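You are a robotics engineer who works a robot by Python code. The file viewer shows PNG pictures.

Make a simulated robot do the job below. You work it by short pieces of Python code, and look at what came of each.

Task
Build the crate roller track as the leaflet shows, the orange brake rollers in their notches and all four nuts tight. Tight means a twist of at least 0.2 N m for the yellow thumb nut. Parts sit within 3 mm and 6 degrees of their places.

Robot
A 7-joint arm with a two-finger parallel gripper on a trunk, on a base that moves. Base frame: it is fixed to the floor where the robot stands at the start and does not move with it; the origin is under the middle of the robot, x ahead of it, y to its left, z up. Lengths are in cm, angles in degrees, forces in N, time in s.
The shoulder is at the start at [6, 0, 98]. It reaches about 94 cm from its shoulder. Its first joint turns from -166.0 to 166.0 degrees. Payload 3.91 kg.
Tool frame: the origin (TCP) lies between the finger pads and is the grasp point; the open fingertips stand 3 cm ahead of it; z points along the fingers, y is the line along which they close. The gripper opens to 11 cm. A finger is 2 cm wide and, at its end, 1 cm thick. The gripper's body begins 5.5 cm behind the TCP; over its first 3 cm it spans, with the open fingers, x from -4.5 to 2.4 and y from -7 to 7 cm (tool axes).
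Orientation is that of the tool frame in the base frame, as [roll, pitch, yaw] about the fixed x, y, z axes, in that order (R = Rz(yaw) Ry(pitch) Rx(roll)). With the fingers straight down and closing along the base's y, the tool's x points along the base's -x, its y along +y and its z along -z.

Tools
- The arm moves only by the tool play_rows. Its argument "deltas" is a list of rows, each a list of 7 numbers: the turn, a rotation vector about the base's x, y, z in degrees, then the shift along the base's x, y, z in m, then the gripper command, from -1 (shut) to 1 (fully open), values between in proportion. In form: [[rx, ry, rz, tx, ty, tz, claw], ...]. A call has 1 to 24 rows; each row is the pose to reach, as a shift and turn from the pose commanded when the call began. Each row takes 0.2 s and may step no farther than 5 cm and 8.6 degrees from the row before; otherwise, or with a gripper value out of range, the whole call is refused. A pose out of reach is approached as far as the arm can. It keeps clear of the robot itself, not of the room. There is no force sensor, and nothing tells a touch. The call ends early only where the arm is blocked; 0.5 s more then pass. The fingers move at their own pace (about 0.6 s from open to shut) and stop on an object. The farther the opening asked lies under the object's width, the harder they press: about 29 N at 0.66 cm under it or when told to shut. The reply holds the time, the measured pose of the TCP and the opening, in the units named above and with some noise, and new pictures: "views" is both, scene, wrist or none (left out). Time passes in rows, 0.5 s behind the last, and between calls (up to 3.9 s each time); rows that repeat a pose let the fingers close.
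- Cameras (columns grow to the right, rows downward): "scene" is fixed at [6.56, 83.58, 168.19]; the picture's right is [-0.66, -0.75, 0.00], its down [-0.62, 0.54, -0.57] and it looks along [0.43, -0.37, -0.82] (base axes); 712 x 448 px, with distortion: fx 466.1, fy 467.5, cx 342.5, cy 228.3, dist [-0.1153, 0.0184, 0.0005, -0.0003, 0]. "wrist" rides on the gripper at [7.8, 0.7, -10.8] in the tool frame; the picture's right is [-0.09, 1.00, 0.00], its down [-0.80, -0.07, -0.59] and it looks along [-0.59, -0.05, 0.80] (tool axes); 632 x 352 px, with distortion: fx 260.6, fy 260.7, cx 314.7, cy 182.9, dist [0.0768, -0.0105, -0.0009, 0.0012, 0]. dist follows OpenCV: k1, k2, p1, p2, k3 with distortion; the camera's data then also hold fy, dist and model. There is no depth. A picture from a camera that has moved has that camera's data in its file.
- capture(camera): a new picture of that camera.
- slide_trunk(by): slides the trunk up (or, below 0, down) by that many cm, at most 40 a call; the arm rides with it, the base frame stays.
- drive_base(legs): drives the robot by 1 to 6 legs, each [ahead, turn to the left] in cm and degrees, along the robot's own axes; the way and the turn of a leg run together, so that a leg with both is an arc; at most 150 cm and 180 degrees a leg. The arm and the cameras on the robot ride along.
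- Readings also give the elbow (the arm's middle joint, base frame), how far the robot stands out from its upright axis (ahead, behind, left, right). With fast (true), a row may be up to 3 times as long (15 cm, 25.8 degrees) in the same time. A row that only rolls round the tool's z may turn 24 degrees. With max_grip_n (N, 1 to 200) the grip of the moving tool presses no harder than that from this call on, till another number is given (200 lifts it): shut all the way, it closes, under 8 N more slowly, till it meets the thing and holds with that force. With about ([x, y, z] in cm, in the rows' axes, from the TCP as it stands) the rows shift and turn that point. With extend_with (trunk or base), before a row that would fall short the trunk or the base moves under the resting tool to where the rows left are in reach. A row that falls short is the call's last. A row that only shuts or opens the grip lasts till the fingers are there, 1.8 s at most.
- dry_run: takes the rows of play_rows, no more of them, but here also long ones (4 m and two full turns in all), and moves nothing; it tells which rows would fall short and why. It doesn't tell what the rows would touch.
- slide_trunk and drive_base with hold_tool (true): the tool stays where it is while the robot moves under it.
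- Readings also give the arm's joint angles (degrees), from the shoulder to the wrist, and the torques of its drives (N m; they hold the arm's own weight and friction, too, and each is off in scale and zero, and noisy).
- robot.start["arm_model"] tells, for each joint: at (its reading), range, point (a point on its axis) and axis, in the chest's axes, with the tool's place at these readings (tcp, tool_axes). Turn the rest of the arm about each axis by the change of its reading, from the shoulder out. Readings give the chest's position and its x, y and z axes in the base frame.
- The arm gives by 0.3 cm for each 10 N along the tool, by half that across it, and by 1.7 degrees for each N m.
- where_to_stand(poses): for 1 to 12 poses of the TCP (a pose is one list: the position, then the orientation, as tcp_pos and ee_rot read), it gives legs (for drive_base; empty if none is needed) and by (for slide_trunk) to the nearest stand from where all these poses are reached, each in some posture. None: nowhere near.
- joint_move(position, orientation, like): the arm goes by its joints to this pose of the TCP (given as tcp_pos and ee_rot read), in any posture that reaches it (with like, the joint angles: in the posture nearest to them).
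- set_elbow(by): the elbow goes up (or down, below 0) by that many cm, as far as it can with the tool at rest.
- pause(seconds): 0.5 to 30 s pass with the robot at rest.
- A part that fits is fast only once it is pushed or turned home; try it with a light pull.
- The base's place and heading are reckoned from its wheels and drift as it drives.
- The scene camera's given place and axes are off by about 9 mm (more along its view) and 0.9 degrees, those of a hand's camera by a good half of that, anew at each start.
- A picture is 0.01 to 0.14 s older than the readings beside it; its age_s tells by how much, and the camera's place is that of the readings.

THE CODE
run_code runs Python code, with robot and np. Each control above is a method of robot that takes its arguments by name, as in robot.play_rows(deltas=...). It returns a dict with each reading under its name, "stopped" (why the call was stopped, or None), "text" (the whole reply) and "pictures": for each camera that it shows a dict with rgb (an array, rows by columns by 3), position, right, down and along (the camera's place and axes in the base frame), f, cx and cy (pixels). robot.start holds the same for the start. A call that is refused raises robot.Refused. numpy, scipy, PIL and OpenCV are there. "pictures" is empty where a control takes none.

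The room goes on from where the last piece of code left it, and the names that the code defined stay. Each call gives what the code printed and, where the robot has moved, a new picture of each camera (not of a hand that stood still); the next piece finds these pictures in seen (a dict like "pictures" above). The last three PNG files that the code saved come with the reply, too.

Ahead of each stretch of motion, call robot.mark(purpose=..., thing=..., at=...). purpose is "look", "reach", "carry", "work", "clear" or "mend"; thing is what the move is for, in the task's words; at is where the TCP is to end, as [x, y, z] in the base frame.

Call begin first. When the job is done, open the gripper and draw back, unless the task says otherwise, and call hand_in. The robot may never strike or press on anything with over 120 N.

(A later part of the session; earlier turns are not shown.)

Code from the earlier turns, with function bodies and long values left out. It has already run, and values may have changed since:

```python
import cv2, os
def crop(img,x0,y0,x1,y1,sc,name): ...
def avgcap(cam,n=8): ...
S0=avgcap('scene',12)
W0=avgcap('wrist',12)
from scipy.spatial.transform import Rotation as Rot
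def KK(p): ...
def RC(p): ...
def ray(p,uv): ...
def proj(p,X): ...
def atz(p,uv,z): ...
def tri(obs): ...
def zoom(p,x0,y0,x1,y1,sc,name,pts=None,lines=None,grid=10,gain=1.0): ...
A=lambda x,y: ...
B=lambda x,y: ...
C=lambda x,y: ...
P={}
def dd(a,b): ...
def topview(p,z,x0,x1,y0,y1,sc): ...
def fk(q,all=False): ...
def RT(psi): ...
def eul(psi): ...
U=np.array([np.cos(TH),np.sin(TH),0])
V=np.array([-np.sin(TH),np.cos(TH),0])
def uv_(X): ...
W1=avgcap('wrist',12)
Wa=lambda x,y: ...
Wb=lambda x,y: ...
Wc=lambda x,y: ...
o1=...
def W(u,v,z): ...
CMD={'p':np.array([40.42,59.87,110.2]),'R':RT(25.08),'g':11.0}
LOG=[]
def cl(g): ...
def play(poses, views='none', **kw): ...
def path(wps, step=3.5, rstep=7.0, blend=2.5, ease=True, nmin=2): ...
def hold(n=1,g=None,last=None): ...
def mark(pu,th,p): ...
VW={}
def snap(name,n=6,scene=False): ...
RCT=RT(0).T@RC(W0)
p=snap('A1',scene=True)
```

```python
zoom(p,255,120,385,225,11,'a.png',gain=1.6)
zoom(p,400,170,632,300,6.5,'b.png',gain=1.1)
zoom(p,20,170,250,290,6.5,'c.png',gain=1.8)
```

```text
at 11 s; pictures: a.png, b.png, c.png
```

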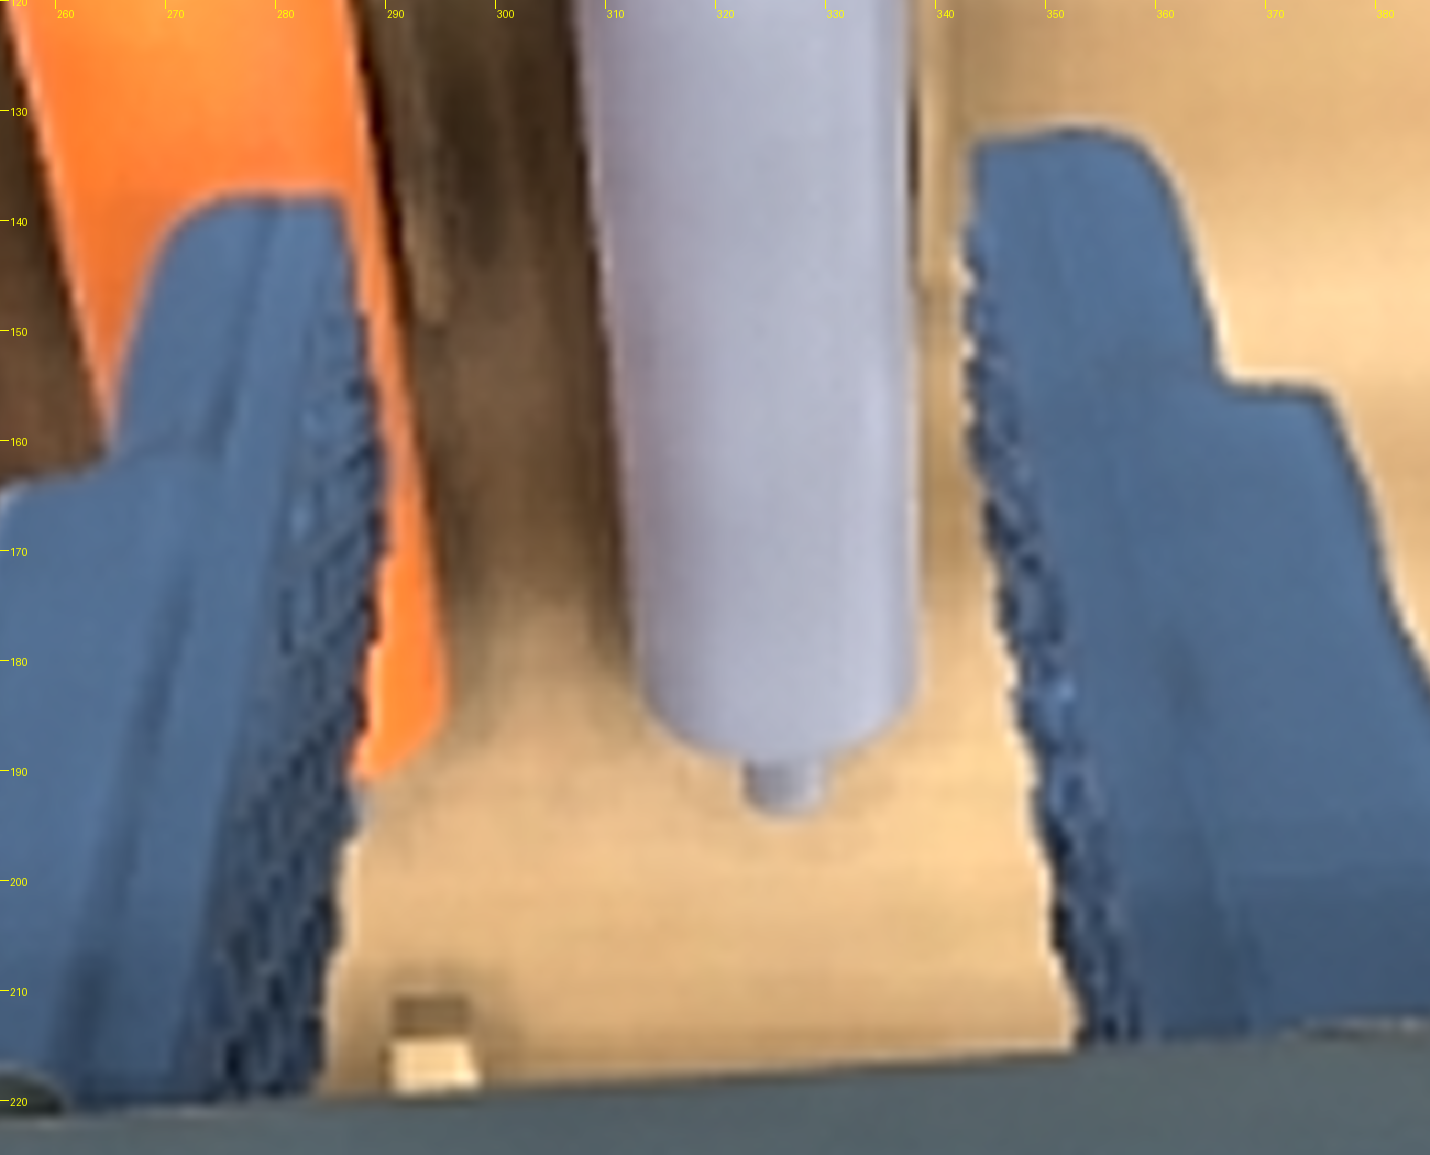

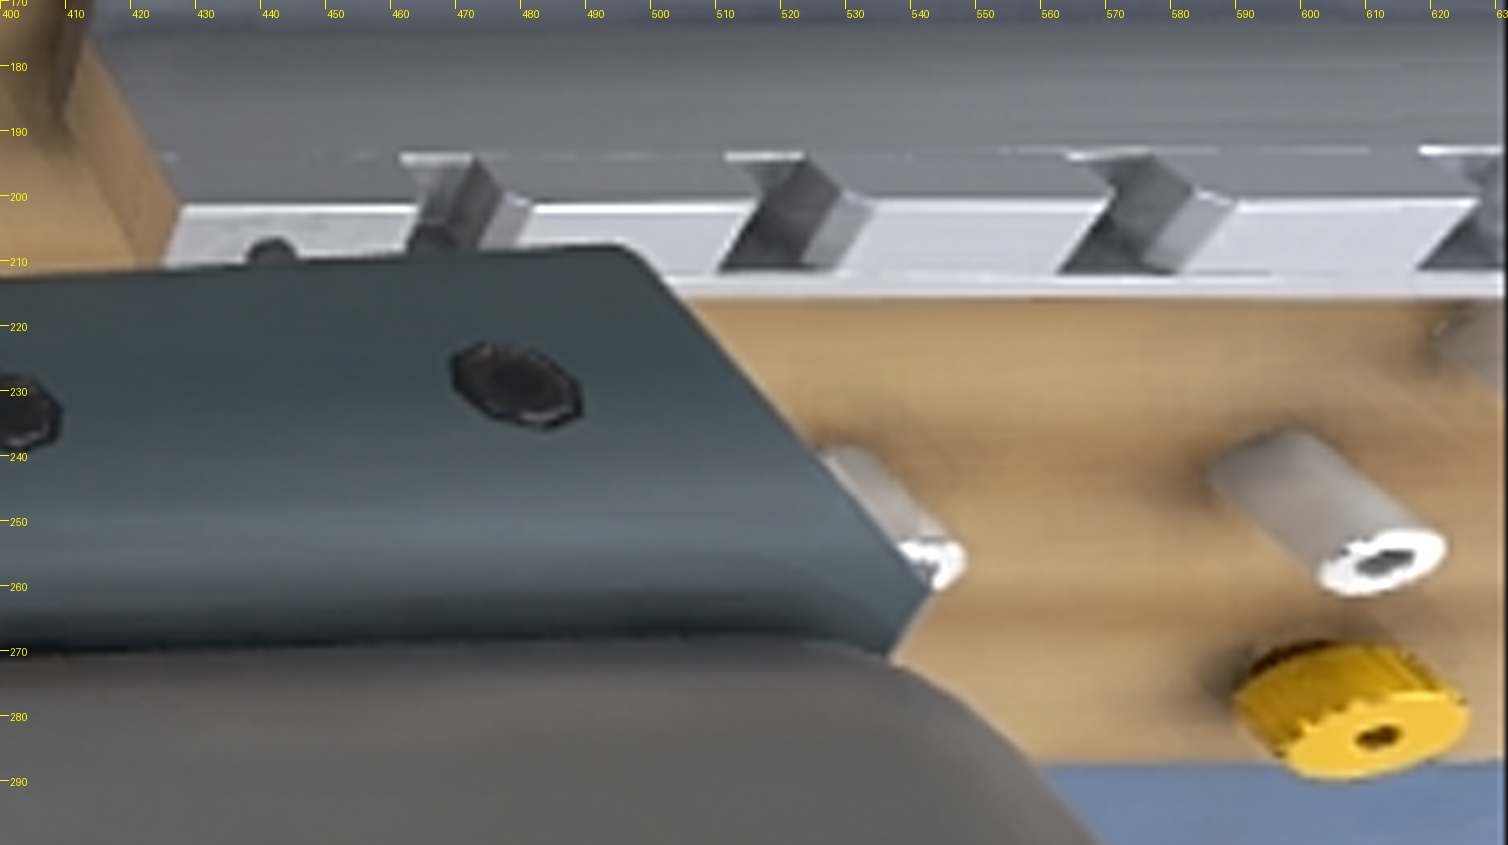

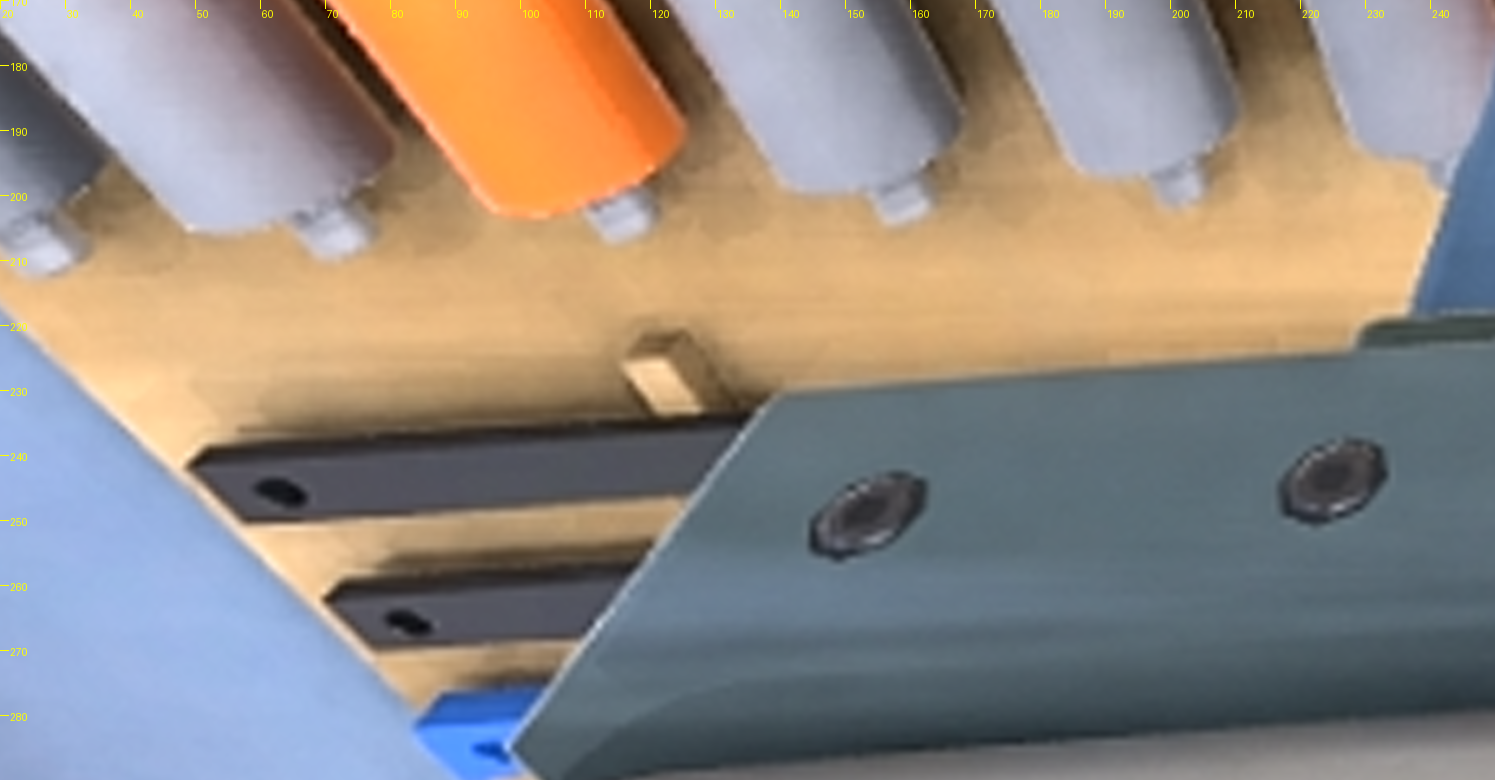

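```python
from scipy.ndimage import map_coordinates, gaussian_filter
from scipy.sparse import lil_matrix
PAR={}; PRI={}
def par(k,v,s,mu=None):
    PAR[k]=np.atleast_1d(np.array(v,float)); PRI[k]=(PAR[k].copy() if mu is None else np.atleast_1d(np.array(mu,float)),np.broadcast_to(np.array(s,float),PAR[k].shape).copy())
par('he_t',[7.65,0.78,-10.8],0.5); par('he_r',[0,0,0],0.6)
par('fing',[0.95,0.0,3.0],[0.06,0.06,0.04])
par('frame',[*W(66.41,40.12,0)[:2],20.9],2); par('zt',81.95,2)
par('fd',[16.8,7.68,4.9,0.3],[.3,.3,.4,.05])   # a,b,stud height,stud radius
par('nd',[4.0,0.65,0.9,0.5,0.9,18.0],[.3,.2,.2,.2,.2,.5]) # pitch, half width, inner, back, outer, half length
for i in range(8): par('r%d'%(i+1),[*W(65.5,13.15-4.28*i,0)[:2],25.0],[1,1,2])
par('rd',[78.3,7.9,1.2,6.5,0.33],[2,.3,.2,.5,.1])
for k,u in [('k1',79.05),('k2',82.75),('b1',86.5),('b2',90.45)]: par(k,[*W(u,-0.9,0)[:2],114.5],[1,1,2])
par('zs',[77.95,78.2,78.27,79.2],2)
for k in ['nut1','nut2','nut3','nut4','sp1','sp2','sp3','sp4']: par(k,(P[k]+W(-1.25,-1,0))[:2],2)
CAM={}
def addview(name,p,kind='w',pose=None,s=(0.06,0.07)):
    if kind=='w': CAM[name]=dict(p=p,kind='w',pose=pose if pose is not None else p['cmd'],key='v_'+name); par('v_'+name,np.zeros(6),[s[0]]*3+[s[1]]*3)
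    else: CAM[name]=dict(p=p,kind='s',key='v_scene')
par('v_scene',np.zeros(6),[3]*3+[2]*3)
def rv(x): return cv2.Rodrigues(np.radians(np.array(x,float)))[0]
def toolpose(name,Q=None):
    Q=Q or PAR; c=CAM[name]; d=Q[c['key']]; return c['pose'][0]+d[:3],rv(d[3:])@c['pose'][1]
RS0=RC(S0)
def campose(name,Q=None):
    Q=Q or PAR; c=CAM[name]
    if c['kind']=='s': d=Q['v_scene']; return S0['position']+d[:3],rv(d[3:])@RS0
    t,R=toolpose(name,Q); return t+R@Q['he_t'],R@rv(Q['he_r'])@RCT
def pj(name,X,Q=None):
    o,R=campose(name,Q); p=CAM[name]['p']; Y=(np.atleast_2d(X)-o)@R
    x=Y[:,0]/Y[:,2];y=Y[:,1]/Y[:,2];r2=x*x+y*y;k1,k2,p1,p2,_=p['dist'];f=1+k1*r2+k2*r2*r2
    return np.c_[p['f']*(x*f+2*p1*x*y+p2*(r2+2*x*x))+p['cx'],p['fy']*(y*f+p1*(r2+2*y*y)+2*p2*x*y)+p['cy']]
def cam(name):
    o,R=campose(name); p=dict(CAM[name]['p']); p.update(position=o,right=R[:,0],down=R[:,1],along=R[:,2]); return p
def loc(c,t,s,z):
    a=np.radians(c[2]); t,s,z=np.broadcast_arrays(np.atleast_1d(t),s,z)
    return np.c_[c[0]+t*np.cos(a)-s*np.sin(a),c[1]+t*np.sin(a)+s*np.cos(a),z]
def FP(Q,t,s,dz): return loc(Q['frame'],t,s,Q['zt'][0]+np.array(dz))
SG={'N':-1,'F':1,'O':-1,'R':1}
def LM(k,Q=None):
    Q=Q or PAR
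    if k[:2] in('NO','NR','FO','FR'): return FP(Q,SG[k[0]]*Q['fd'][1],SG[k[1]]*Q['fd'][0],Q['fd'][2] if len(k)==3 else 0)
    if k[:3]=='nut': return np.r_[Q[k],Q['zs'][2]][None]
    if k[:2]=='sp': return np.r_[Q[k],Q['zs'][3]][None]
    if k[0]=='r': return loc(Q[k[:2]],{'n':-1,'f':1,'c':0}[k[2]]*Q['rd'][1],0,Q['rd'][0])
    if k[0] in 'kb': return loc(Q[k[:2]],{'a':1,'b':-1,'c':0}[k[2]]*Q['fd'][0],0,Q['zs'][0 if k[0]=='k' else 1])
OBS=[]
def obs(view,fn,uv,sig,nrm=None,tag=''): OBS.append(dict(v=view,fn=fn,uv=np.atleast_2d(np.array(uv,float)),sig=sig,n=nrm,tag=tag))
def pts(view,d,sig=0.4):
    for k,uv in d.items(): obs(view,(lambda Q,k=k:LM(k,Q)),uv,sig*(1.8 if k[0]=='r' else 1),tag=k)
def res1(o,Q):
    e=pj(o['v'],o['fn'](Q),Q)-o['uv']
    return (e.ravel() if o['n'] is None else (e*o['n']).sum(1))/o['sig']
class Spy(dict):
    def __getitem__(s,k): s.used.add(k); return dict.__getitem__(s,k)
def solve(it=6,free=None,verbose=True):
    keys=[k for k in PAR if free is None or k in free]; off={};n=0
    for k in keys: off[k]=n;n+=len(PAR[k])
    for o in OBS:
        if 'dep' not in o: s=Spy(PAR); s.used=set(); res1(o,s); o['dep']=s.used
    for _ in range(it):
        H=np.zeros((n,n));g=np.zeros(n)
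        for k in keys:
            i=np.arange(off[k],off[k]+len(PAR[k])); H[i,i]+=1/PRI[k][1]**2; g[i]+=(PAR[k]-PRI[k][0])/PRI[k][1]**2
        for o in OBS:
            ks=[k for k in o['dep'] if k in off]
            if not ks: continue
            r0=res1(o,PAR); J=[];idx=[]
            for k in ks:
                for j in range(len(PAR[k])):
                    PAR[k][j]+=1e-4; J.append((res1(o,PAR)-r0)/1e-4); PAR[k][j]-=1e-4; idx.append(off[k]+j)
            J=np.array(J).T; rr=r0*o['sig']/o.get('rs',2*o['sig']); w=1/(1+rr**2) if _>1 or o['n'] is not None else np.ones(len(r0))
            H[np.ix_(idx,idx)]+=J.T@(J*w[:,None]); g[idx]+=J.T@(w*r0)
        dx=-np.linalg.solve(H,g)
        for k in keys: PAR[k]+=dx[off[k]:off[k]+len(PAR[k])]
    Cv=np.sqrt(np.diag(np.linalg.inv(H))); global SD; SD={k:Cv[off[k]:off[k]+len(PAR[k])] for k in keys}
def show(*ks):
    for k in ks: print(k,PAR[k],'+-',SD.get(k))
def report(th=0.9,views=None):
    for o in OBS:
        if views and o['v'] not in views: continue
        r=res1(o,PAR)*o['sig']
        if np.sqrt(np.mean(r**2))>th: print(' big',o['v'],o['tag'],r if len(r)<3 else (len(r),round(np.mean(r),2),round(np.std(r),2)))
addview('S0',S0,'s'); addview('W0',W0,pose=(np.array([40,10,110.2])+W(-1.15,-.95,0),RT(0)),s=(2,1))
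addview('W1',W1,pose=(np.array([40.42,59.87,110.2]),RT(25.08))); addview('A1',VW['A1'])
pts('S0',{'FO':B(979,120),'NO':B(1315,272),'FR':B(481,826),'NR':B(853,1043),'FOt':A(429,832),'NOt':A(871,1030),'FRt':B(448,777),'NRt':B(834,1000)},0.6)
pts('S0',{'nut1':B(699,153),'nut2':B(504,214),'nut3':B(301,498),'nut4':B(259,692),'sp1':B(578,330),'sp2':B(479,476),'sp3':B(527,549),'sp4':B(374,634),
 'k1a':A(386,780),'k1b':A(784,169),'k2a':A(293,745),'k2b':A(702,142),'b1a':A(202,700),'b1b':A(620,112),'b2a':A(105,667),'b2b':A(531,87),
 'r1n':A(996,922),'r2n':A(1044,828),'r3n':A(1088,738),'r4n':A(1133,652),'r5n':A(1172,567),'r6n':A(1211,486),'r7n':A(1250,409),'r8n':A(1286,334),
 'r1f':A(568,770),'r2f':A(623,682),'r3f':A(675,597),'r4f':A(726,515),'r5f':A(775,436),'r6f':A(822,361),'r7f':A(866,288),'r8f':A(908,218)},0.3)
pts('W0',{'r1n':C(915,291),'r2n':C(779,356),'r3n':C(652,415),'r5n':C(429,523),'r6n':C(327,569),'r7n':C(232,614),'r8n':C(144,657),'k1a':C(1063,693),'k2a':C(1071,755),'b1a':C(1078,816),'b2a':C(1087,870),'nut1':C(1401,683),'FO':C(1352,558),'FOt':C(1485,626),'NO':C(1425,126)})
Wd=lambda x,y:(255+x/8,140+y/8)
o1.update(nut1=Wd(133,326),nut2=Wd(395,490),nut3=Wd(938,457),sp1=Wd(516,306),sp2=Wd(809,288),sp3=Wd(889,166))
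pts('W1',o1,0.35)
a_=lambda x,y:(60+x/3,y/3); b_=lambda x,y:(400+x/6.5,170+y/6.5); c_=lambda x,y:(20+x/6.5,170+y/6.5); d_=lambda x,y:(255+x/11,120+y/11)
pts('A1',{'k1b':c_(281,492),'k2b':c_(408,622),'sp2':b_(1384,562),'nut3':b_(1378,737),'r1n':a_(769,13),'r2n':a_(573,29),'r3n':a_(378,42),'r4n':a_(178,51),'r1f':d_(785,795),'r4f':c_(1183,194),'r5f':c_(908,211),'r6f':c_(625,228),'r7f':c_(339,243),'r8f':c_(49,260)},0.35)
def fingobs(view,g,L,Rr):
    for sg,uv in((-1,L),(1,Rr)):
        def fn(Q,sg=sg):
            t,R=toolpose(view,Q); return (t+R@np.array([Q['fing'][0],sg*(g/2+Q['fing'][1]),Q['fing'][2]]))[None]
        obs(view,fn,uv,0.4,tag='fing')
fingobs('W1',11,(140+926/11,120+247/11),(390+203/11,110+187/11)); fingobs('A1',3.3,d_(343,194),d_(970,143))
solve(8); show('he_t','he_r','fing','frame','zt','fd','rd','zs','v_scene','v_W1','v_A1'); report()
for i in range(1,9): print(i,uv_(LM('r%dc'%i)[0]),PAR['r%d'%i][2])
```

```text
he_t [  7.97   0.59 -11.38] +- [0.08 0.03 0.1 ]
he_r [-0.13 -0.11 -0.03] +- [0.08 0.16 0.14]
fing [0.9  0.05 3.01] +- [0.06 0.03 0.04]
frame [43.1  63.86 20.82] +- [0.1  0.08 0.15]
zt [83.59] +- [0.14]
fd [16.39  7.44  4.66  0.3 ] +- [0.05 0.03 0.05 0.05]
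rd [79.77  7.69  1.2   6.5   0.33] +- [0.15 0.03 0.2  0.5  0.1 ]
zs [79.72 80.04 80.16 80.74] +- [0.15 0.17 0.16 0.15]
v_scene [-0.55 -1.27 -1.25 -0.41 -0.25 -0.22] +- [0.29 0.26 0.3  0.15 0.19 0.15]
v_W1 [-0.01  0.05  0.05  0.04 -0.02 -0.04] +- [0.05 0.06 0.05 0.06 0.06 0.05]
v_A1 [ 0.07 -0.07 -0.05 -0.05  0.02  0.05] +- [0.05 0.05 0.05 0.06 0.07 0.06]
1 [64.84 13.82 79.77] 24.282832650694317
2 [64.82  9.6  79.77] 24.324834975812166
3 [64.81  5.39 79.77] 24.355997327498034
4 [64.79  1.15 79.77] 24.305229887011315
5 [64.83 -3.11 79.77] 24.318558936790502
6 [64.79 -7.37 79.77] 24.245592791387825
7 [ 64.76 -11.61  79.77] 24.146462164723008
8 [ 64.75 -15.83  79.77] 23.91932856913184
at 11 s; pictures: none, as the robot has not moved
```

```python
def gmask(g):
    m=np.zeros((352,632),np.uint8)
    cv2.fillPoly(m,[np.int32([[88,280],[118,226],[500,203],[540,222],[548,262],[640,352],[50,352]])],1)
    Rc=rv(PAR['he_r'])@RCT; p=dict(W1); p.update(position=PAR['he_t'],right=Rc[:,0],down=Rc[:,1],along=Rc[:,2])
    for sg in(-1,1):
        for (z0,z1,th) in((3.1,0.8,1.15),(1.2,-6,1.85)):
            X=[[x,sg*(g/2+y),z] for x in(-1.1,1.1) for y in(-0.05,th) for z in(z0,z1)]
            cv2.fillConvexPoly(m,cv2.convexHull(np.int32(proj(p,X))),1)
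    return cv2.dilate(m,np.ones((5,5),np.uint8))
def edge(view,fn,tag,R=2.5,sig=0.5,mask=None,thr=6,sign=0,add=True,keep=None,sm=0.6):
    c=CAM[view]; p=c['p']
    if 'sm' not in c: c['sm']=gaussian_filter(p['rgbf'],(sm,sm,0))
    if 'mask' not in c: c['mask']=gmask(p['r']['opening'] if 'r' in p else 11) if c['kind']=='w' else np.zeros(p['rgb'].shape[:2],np.uint8)
    X=fn(PAR); uv=pj(view,X); t=np.gradient(uv,axis=0); t/=np.linalg.norm(t,axis=1)[:,None]+1e-9; n=np.c_[-t[:,1],t[:,0]]
    o,Rc=campose(view); Y=(X-o)@Rc
    h,w=c['mask'].shape; ok=(uv[:,0]>3)&(uv[:,0]<w-4)&(uv[:,1]>3)&(uv[:,1]<h-4)&(Y[:,2]>1)&(np.hypot(Y[:,0],Y[:,1])<1.5*Y[:,2])
    ii=np.clip(np.round(uv).astype(int),0,[w-1,h-1]); mk=c['mask'] if mask is None else mask
    ok&=mk[ii[:,1],ii[:,0]]==0
    if keep is not None: ok&=keep(uv)
    ds=np.arange(-R-.25,R+.26,.25); idx=[];ob=[]
    for i in np.nonzero(ok)[0]:
        pr=0
        for a in(-.7,0,.7):
            q=uv[i]+a*t[i]+ds[:,None]*n[i]
            pr=pr+np.array([map_coordinates(c['sm'][...,k],[q[:,1]+.5*n[i,1],q[:,0]+.5*n[i,0]],order=1)-map_coordinates(c['sm'][...,k],[q[:,1]-.5*n[i,1],q[:,0]-.5*n[i,0]],order=1) for k in range(3)])/3
        gm=np.sqrt((pr**2).mean(0)) if sign==0 else np.maximum(sign*pr.mean(0),0)
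        j=gm.argmax()
        if j==0 or j==len(ds)-1 or gm[j]<thr: continue
        lo,hi=max(j-3,0),min(j+4,len(ds)); wv=np.maximum(gm[lo:hi]-.7*gm[j],0)
        idx.append(i); ob.append(uv[i]+n[i]*(ds[lo:hi]*wv).sum()/wv.sum())
    if len(idx)<2: return None
    idx=np.array(idx); o=dict(v=view,fn=lambda Q:fn(Q)[idx],uv=np.array(ob),sig=sig*max(1,np.sqrt(len(idx)/4)),n=n[idx],tag=tag,rs=0.7)
    if add: OBS.append(o)
    return o
def sil(view,a,b,rf,n=12,t0=0.05,t1=0.95):
    o,_=campose(view); A0,B0=a(PAR)[0],b(PAR)[0]; ax=(B0-A0)/np.linalg.norm(B0-A0); e=o-A0; e-=ax*(e@ax); D=np.linalg.norm(e); e/=D; f=np.cross(ax,e); c=rf(PAR)/D
    ts=np.linspace(t0,t1,n)[:,None]
    return [(lambda Q,d=c*e+sg*np.sqrt(1-c*c)*f:a(Q)*(1-ts)+b(Q)*ts+rf(Q)*d) for sg in(-1,1)]
def rollerfns(view,k):
    e=lambda s,j:(lambda Q:loc(Q[k],s*Q['rd'][j],0,Q['rd'][0]))
    F=sil(view,e(-1,3),e(1,3),lambda Q:Q['rd'][2],16)+sil(view,e(-1,1),e(-1,3),lambda Q:Q['rd'][4],4,.2,.7)
    th=np.radians(np.linspace(-50,50,7))
    for s in(-1,1): F.append(lambda Q,s=s:loc(Q[k],s*Q['rd'][3],Q['rd'][2]*np.sin(th),Q['rd'][0]+Q['rd'][2]*np.cos(th)))
    return F
def framefns(view,sides=(-1,1),notches=range(8),studs=('NO','NR','FO','FR')):
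    F={}
    for sg in sides:
        F['out%d'%sg]=lambda Q,sg=sg:FP(Q,sg*(Q['fd'][1]+Q['nd'][4]),np.linspace(-15.5,15.5,30),0)
        ss=np.concatenate([k-3.5+np.array([.3,.5,.7]) for k in range(7)])
        F['in%d'%sg]=lambda Q,sg=sg:FP(Q,sg*(Q['fd'][1]-Q['nd'][2]),ss*Q['nd'][0],0)
        for k in notches:
            for e in(-1,1): F['n%d_%d_%d'%(sg,k,e)]=lambda Q,sg=sg,k=k,e=e:FP(Q,sg*(Q['fd'][1]+np.linspace(-.6,.2,3)),(k-3.5)*Q['nd'][0]+e*Q['nd'][1],0)
            F['nb%d_%d'%(sg,k)]=lambda Q,sg=sg,k=k:FP(Q,sg*(Q['fd'][1]+Q['nd'][3]),(k-3.5)*Q['nd'][0]+np.linspace(-.3,.3,3),0)
        for e in(-1,1): F['end%d_%d'%(sg,e)]=lambda Q,sg=sg,e=e:FP(Q,sg*(Q['fd'][1]+np.linspace(-.6,.6,4)),e*Q['nd'][5],0)
    for k in studs:
        for j,f in enumerate(sil(view,lambda Q,k=k:LM(k,Q),lambda Q,k=k:LM(k+'t',Q),lambda Q:Q['fd'][3],8,.1,.9)): F['st%s%d'%(k,j)]=f
    return F
def clear(view,pre): OBS[:]=[o for o in OBS if not(o['v']==view and o['tag'].startswith(pre))]
def overlay(view,box,sc,name,fns=None,gain=1.1,showobs=True):
    L=[pj(view,f(PAR)) for f in (fns or [])]
    pp=[u for o in OBS if o['v']==view for u in o['uv']] if showobs else None
    return zoom(CAM[view]['p'],*box,sc,name,pts=pp,lines=L,gain=gain)
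PAR['nd'][:]=[3.87,0.65,0.85,0.5,0.85,17.6]; PAR['rd'][2:]=[1.15,6.3,0.32]
overlay('A1',(100,0,632,230),2.9,'a.png',[f for i in range(1,7) for f in rollerfns('A1','r%d'%i)]+list(framefns('A1').values()),showobs=False)
overlay('W1',(180,0,510,160),4.7,'b.png',list(framefns('W1').values()),showobs=False)
```

```text
at 11 s; pictures: a.png, b.png
```

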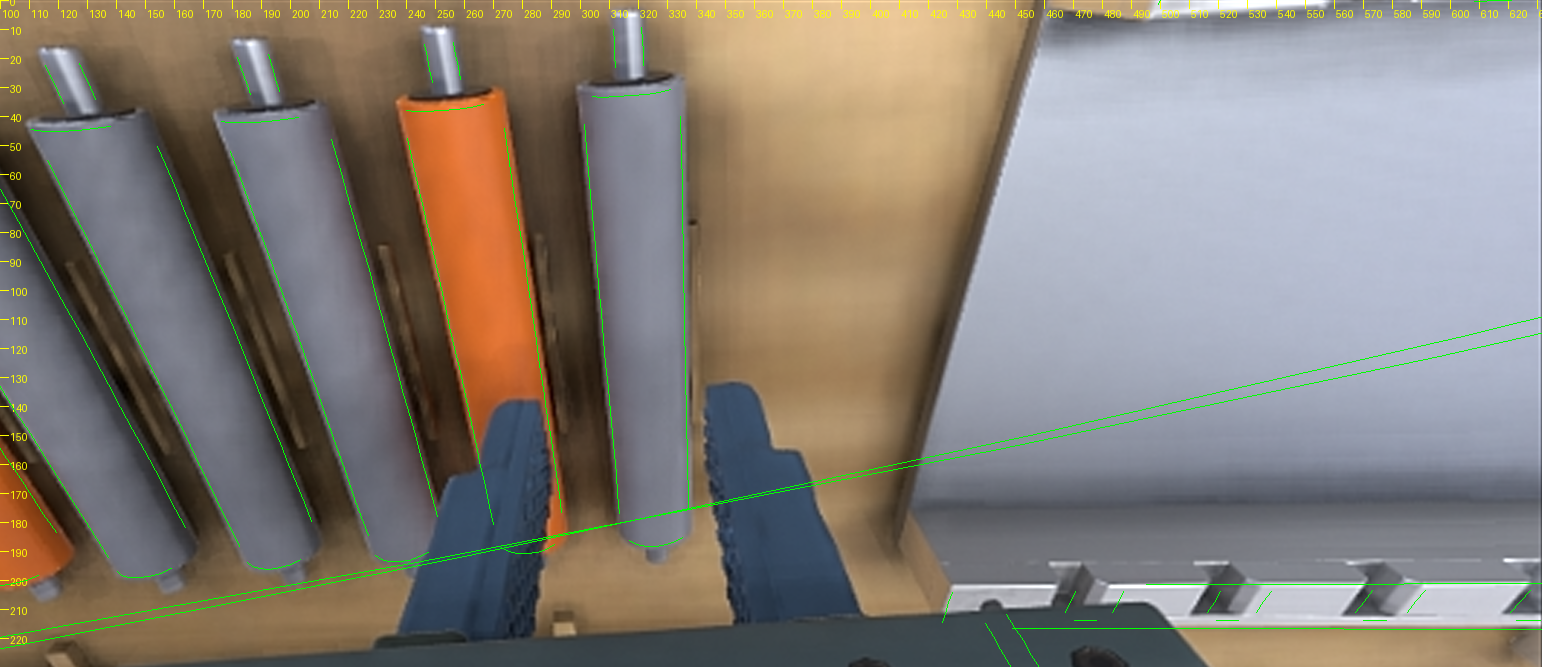

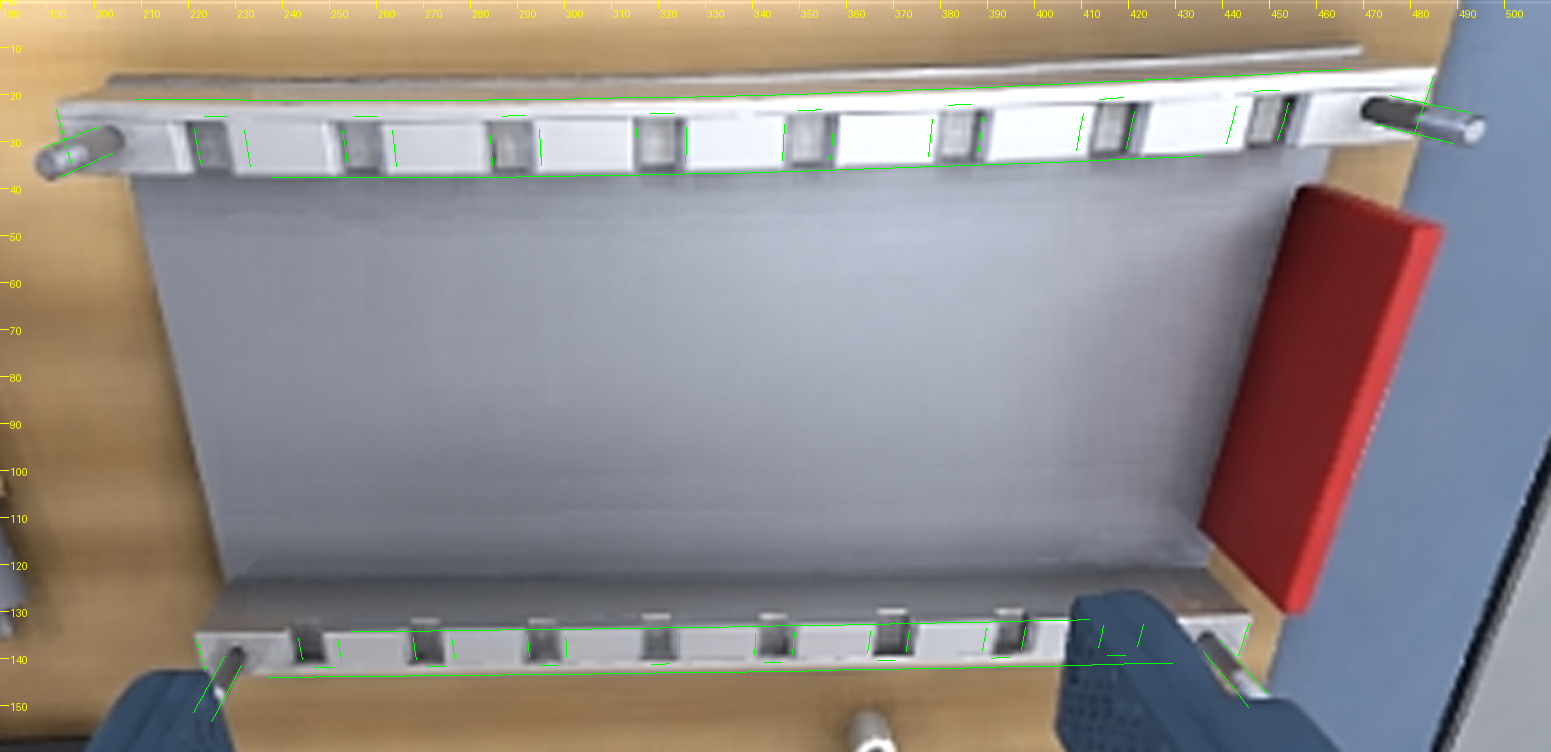

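```python
PAR['nd'][:]=[4.0,0.68,0.8,0.4,0.8,17.6]; PAR['rd'][2:]=[1.25,6.5,0.35]
def meas_rollers(view,ks,R=2):
    for k in ks:
        clear(view,'E'+k)
        for j,f in enumerate(rollerfns(view,k)): edge(view,f,'E%s_%d'%(k,j),R=R)
def meas_frame(view,R=1.75,**kw):
    clear(view,'F_')
    for k,f in framefns(view,**kw).items():
        if k.startswith('out-1') or k.startswith('nb-1'): continue
        edge(view,f,'F_'+k,R=R)
for it in range(2):
    meas_rollers('A1',['r%d'%i for i in range(1,8)]); meas_rollers('W1',['r%d'%i for i in range(1,7)],1.5)
    meas_frame('W1'); meas_frame('A1',sides=(1,),notches=range(4),studs=())
    solve(4)
show('he_t','he_r','fing','frame','zt','fd','nd','rd','zs','v_scene','v_W1','v_A1'); report(0.8)
for i in range(1,9): print(i,uv_(LM('r%dc'%i)[0]),PAR['r%d'%i][2])
overlay('A1',(100,0,632,230),2.9,'a.png',[f for i in range(1,7) for f in rollerfns('A1','r%d'%i)]+list(framefns('A1',sides=(1,),studs=()).values()),showobs=False)
overlay('W1',(180,0,510,160),4.7,'b.png',list(framefns('W1').values()),showobs=False)
w=cam('W1'); 
def inframe(X):
    c=PAR['frame']; d=rv([0,0,-c[2]])@(np.array(X)-[c[0],c[1],PAR['zt'][0]]); return d
for a,b in [(Wb(1127,381),B(757,1007)),(Wb(1178,384),B(770,995))]: pass
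s=cam('S0')
for wpx,spx in [(Wb(1127,381),B(769,996)),(Wb(1178,384),B(758,1010)),(Wb(905,1047),B(506,841)),(Wb(942,1046),B(494,856))]:
    X,e=tri([(w,wpx),(s,spx)]); print('red',inframe(X),e)
X,e=tri([(w,Wa(384,990)),(s,B(1020,166))]); print('floor',inframe(X),e)
```

```text
he_t [  7.92   0.6  -11.4 ] +- [0.08 0.03 0.1 ]
he_r [-0.12  0.07 -0.04] +- [0.07 0.13 0.14]
fing [0.9  0.05 3.01] +- [0.06 0.03 0.04]
frame [43.05 63.87 20.84] +- [0.09 0.07 0.14]
zt [83.45] +- [0.13]
fd [16.42  7.43  4.72  0.29] +- [0.05 0.02 0.05 0.01]
nd [ 4.    0.66  0.79  0.41  0.82 17.67] +- [0.01 0.01 0.03 0.03 0.04 0.05]
rd [79.79  7.63  1.26  6.39  0.3 ] +- [0.13 0.02 0.01 0.02 0.01]
zs [79.65 79.96 80.05 80.64] +- [0.14 0.15 0.15 0.14]
v_scene [-0.51 -1.2  -1.2  -0.46 -0.17 -0.21] +- [0.27 0.25 0.29 0.14 0.17 0.14]
v_W1 [-0.    0.06  0.05  0.05 -0.05 -0.04] +- [0.05 0.05 0.05 0.06 0.06 0.05]
v_A1 [ 0.07 -0.08 -0.06 -0.06  0.04  0.06] +- [0.05 0.05 0.05 0.06 0.06 0.05]
 big A1 r2n [-1.22 -0.6 ]
 big A1 r3n [-1.64 -0.42]
 big A1 r4n [-1.47 -0.13]
 big A1 r4f [ 0.61 -1.01]
 big A1 r5f [ 0.88 -1.05]
 big A1 r6f [ 0.69 -1.  ]
 big A1 r7f [ 1.02 -0.61]
 big A1 Er2_4 (7, np.float64(0.5), np.float64(0.69))
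 big A1 Er4_4 (6, np.float64(0.35), np.float64(0.89))
 big A1 Er5_0 (16, np.float64(0.6), np.float64(0.62))
 big A1 Er5_1 (16, np.float64(0.58), np.float64(0.7))
 big W1 F_n-1_0_-1 (3, np.float64(-1.28), np.float64(0.1))
 big W1 F_n-1_1_-1 (3, np.float64(-0.88), np.float64(0.19))
 big W1 F_end-1_-1 (3, np.float64(-0.29), np.float64(0.76))
 big W1 F_n1_0_-1 (3, np.float64(0.95), np.float64(0.09))
 big W1 F_n1_1_-1 (3, np.float64(0.95), np.float64(0.15))
 big W1 F_n1_2_-1 (3, np.float64(0.81), np.float64(0.16))
 big W1 F_n1_3_1 (3, np.float64(-0.78), np.float64(0.38))
 big W1 F_n1_6_1 (3, np.float64(-0.97), np.float64(0.67))
 big W1 F_stNO0 (8, np.float64(-0.4), np.float64(0.97))
 big W1 F_stNO1 (7, np.float64(-0.13), np.float64(0.83))
1 [64.72 13.8  79.79] 24.52396433655511
2 [64.7   9.61 79.79] 24.754154363724066
3 [64.7   5.39 79.79] 24.906452272516496
4 [64.7   1.16 79.79] 25.053123854587312
5 [64.7  -3.07 79.79] 25.163451349522735
6 [64.69 -7.26 79.79] 24.321406904197975
7 [ 64.69 -11.45  79.79] 24.094443445391875
8 [ 64.72 -15.77  79.79] 24.110245222364377
red [-5.16 16.91  2.86] [np.float64(0.09614173524795733), np.float64(0.09614173524794259)]
red [-5.16 17.49  3.14] [np.float64(0.07693912450417956), np.float64(0.07693912450415309)]
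red [ 5.12 16.9   3.15] [np.float64(0.017705693058228403), np.float64(0.0177056930582193)]
red [ 5.13 17.5   3.2 ] [np.float64(0.00420440589173139), np.float64(0.004204405891730238)]
floor [  6.82 -17.9   -4.66] [np.float64(0.05006990809446461), np.float64(0.05006990809445252)]
at 11 s; pictures: a.png, b.png
```

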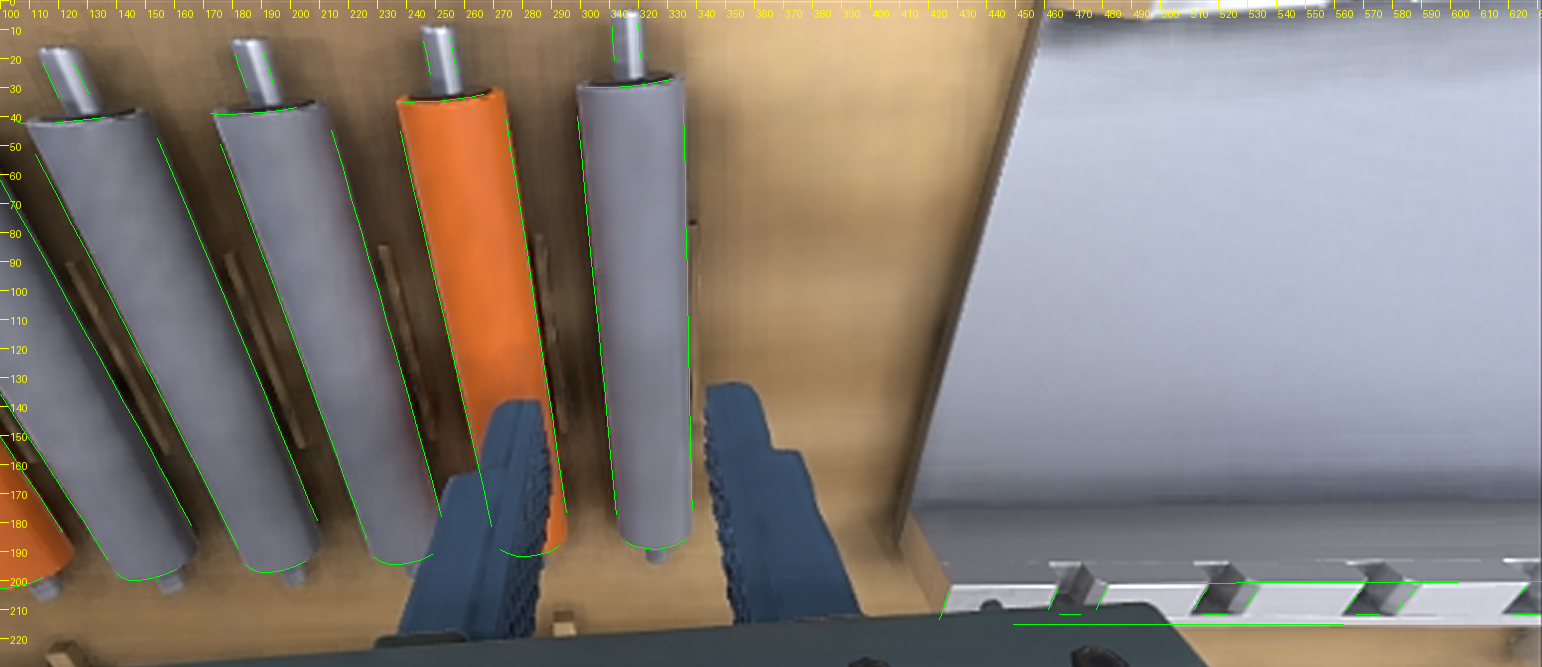

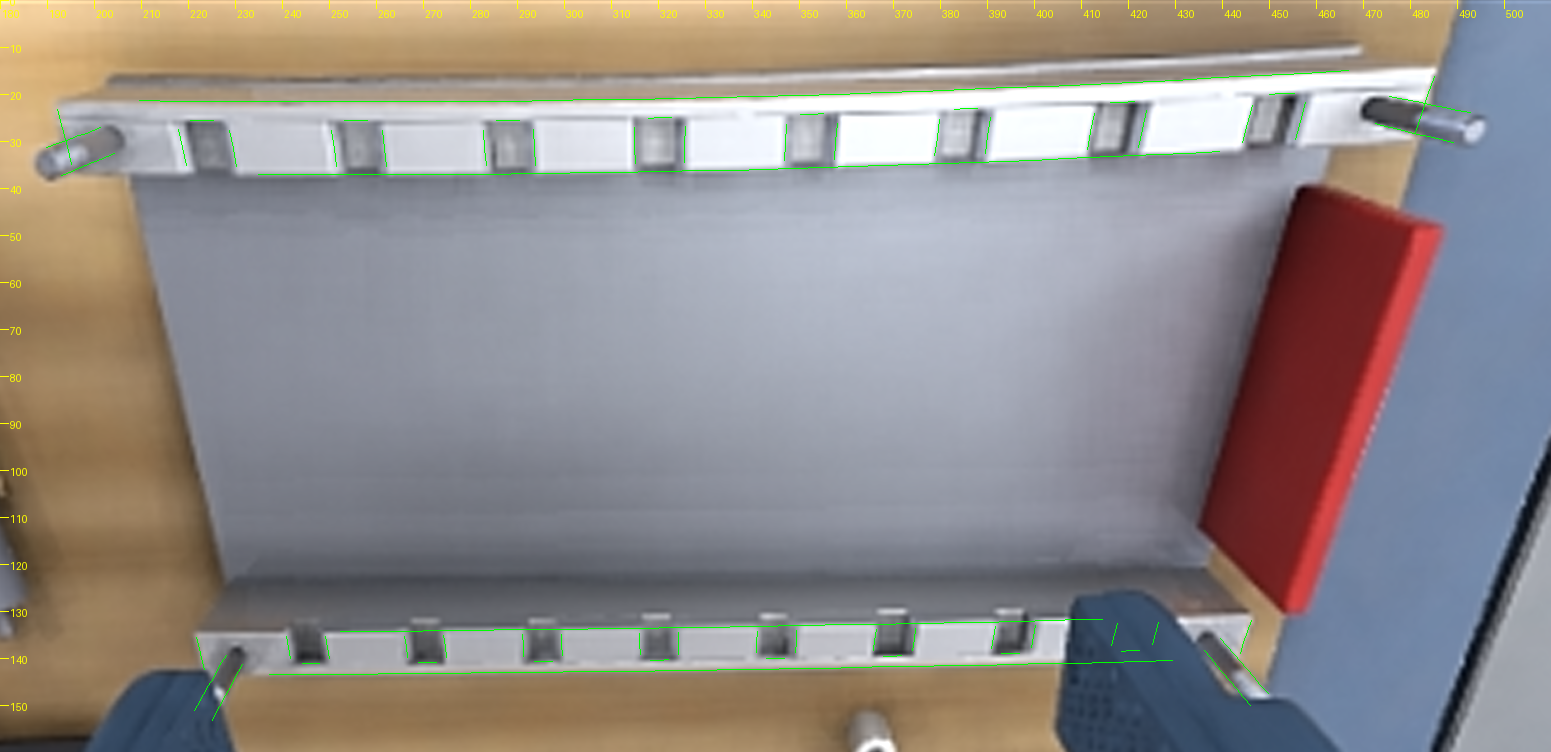

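```python
def plane_t(view,uv,t):
    o,d=ray(cam(view),uv); o2=inframe(o); d2=inframe(o+d)-o2; return o2+d2*(t-o2[0])/d2[0]
for px in [b_(725,155),b_(805,155),b_(1068,155),b_(1155,155),b_(840,190),b_(878,203)]: print(plane_t('A1',px,6.64))
OBS[:]=[o for o in OBS if not(o['tag'].startswith('Er') and o['tag'][-1] in '0123' and o['tag'][2] not in '126')]
solve(4); show('he_t','he_r','zt','rd')
for i in range(1,9): print(i,uv_(LM('r%dc'%i)[0]),PAR['r%d'%i][2])
c=LM('r1c')[0]; GZ=2.45; g=c+[0,0,GZ]; Rg=RT(24.35)
mark('reach','grey roller',g)
ps=path([(g+[0,0,3.5],Rg,3.25),(g,Rg,3.25)],step=2.5,blend=1.2)
r=play(ps+hold(1,last=ps[-1])+hold(1,g=1.5,last=ps[-1]))
p=snap('G1'); zoom(p,200,0,440,230,5,'a.png')
```

```text
[  6.64 -10.56  -0.93]
[ 6.64 -9.61 -0.92]
[ 6.64 -6.54 -0.88]
[ 6.64 -5.55 -0.87]
[ 6.64 -9.63 -0.22]
[ 6.64 -9.36  0.04]
he_t [  7.92   0.59 -11.41] +- [0.08 0.03 0.1 ]
he_r [-0.13  0.07 -0.05] +- [0.08 0.13 0.14]
zt [83.45] +- [0.13]
rd [79.79  7.64  1.25  6.39  0.31] +- [0.13 0.02 0.01 0.02 0.01]
1 [64.72 13.8  79.79] 24.558032024683595
2 [64.7   9.61 79.79] 24.7882341090383
3 [64.7   5.43 79.79] 24.629212326862643
4 [64.7   1.18 79.79] 24.58308455504875
5 [64.69 -3.04 79.79] 24.559531919596992
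6 [64.69 -7.25 79.79] 24.284679957686706
7 [ 64.7  -11.52  79.79] 24.35171256452801
8 [ 64.72 -15.76  79.79] 24.11361058541254
t 12.8 uvz [64.96 13.92 82.28] err [0.24 0.12 0.04] rot [0.1  0.1  0.05] open 2.39 stop None
   q [12.0, 24.0, -10.1, 126.5, 8.1, 30.3, -27.5] tq [0.87, -14.13, -0.97, -5.58, -0.2, 0.02, -0.11] chest z 97.9
G1 cam in cmd tool [  7.44   0.77 -10.81] [-0.06  0.1  -0.04]
at 13 s; pictures: scene, wrist, a.png
```

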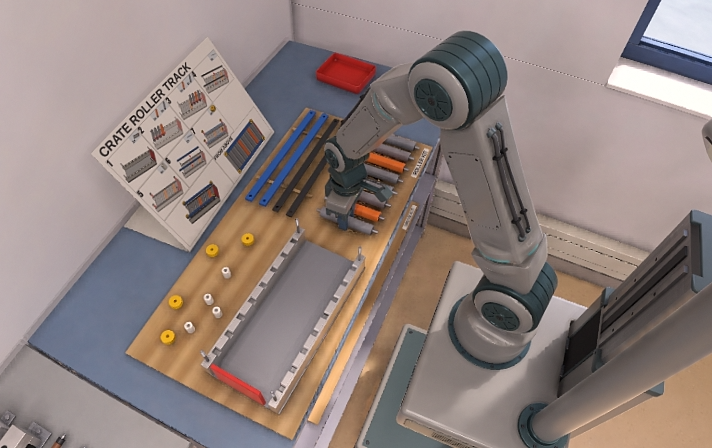

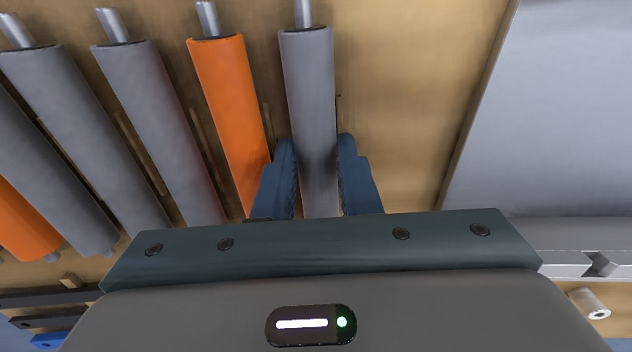

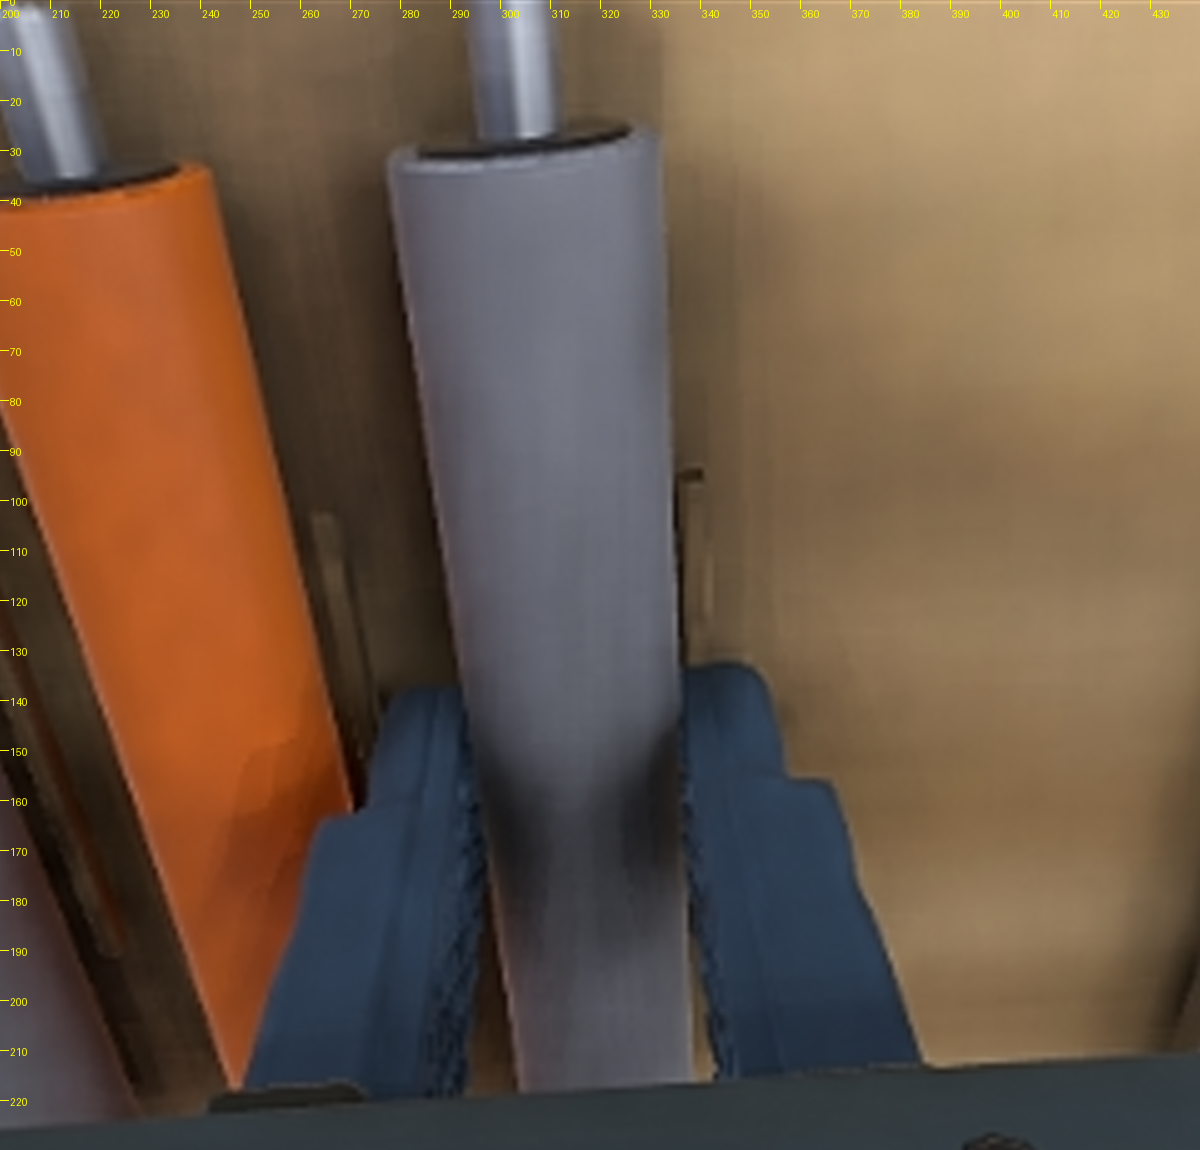

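```python
def notch(k,dz=0): return FP(PAR,0,(k-4.5)*4.0,dz)[0]
def RF(): return RT(PAR['frame'][2])
def carry_roller(k,hz=2.0):
    n=notch(k); top=93.3; p0=CMD['p']
    mark('carry','roller into notch %d'%k,n+[0,0,GZ-0.55])
    vdir=rv([0,0,PAR['frame'][2]])@np.array([0,1,0.])
    a=np.r_[p0[:2],top-1.5]; b=np.r_[n[:2],top+(1.2 if k<3 else 0)]
    s0=FP(PAR,0,-21,0)[0]; s0[2]=top+.6
    wps=[(a,CMD['R'],1.5)]+([(s0,RF(),1.5)] if np.linalg.norm((s0-a)[:2])>8 else [])+[(b,RF(),1.5),(n+[0,0,GZ+hz],RF(),1.5)]
    if len(wps)==3: wps[0]=(np.r_[p0[:2],top+.6],CMD['R'],1.5)
    return play(path(wps,blend=3.0,step=3.8))
r=carry_roller(3)
p=snap('H1',scene=True); addview('H1',p); addview('G1',VW['G1'])
overlay('H1',(0,0,632,352),2.4,'a.png',list(framefns('H1',studs=()).values()),showobs=False)
zoom(VW['H1_s'],230,200,400,350,7,'b.png')
```

```text
t 15.5 uvz [65.44 34.24 88.09] err [ 0.16 -0.05  0.19] rot [ 0.01  0.2  -0.14] open 2.39 stop None
   q [-11.1, 15.1, -1.5, 126.7, 0.7, 38.3, 13.5] tq [-0.2, -12.6, 0.02, -6.13, -0.14, -0.1, -0.02] chest z 97.91
H1 cam in cmd tool [  7.46   0.8  -10.9 ] [0.01 0.17 0.27]
at 15 s; pictures: scene, wrist, a.png, b.png
```

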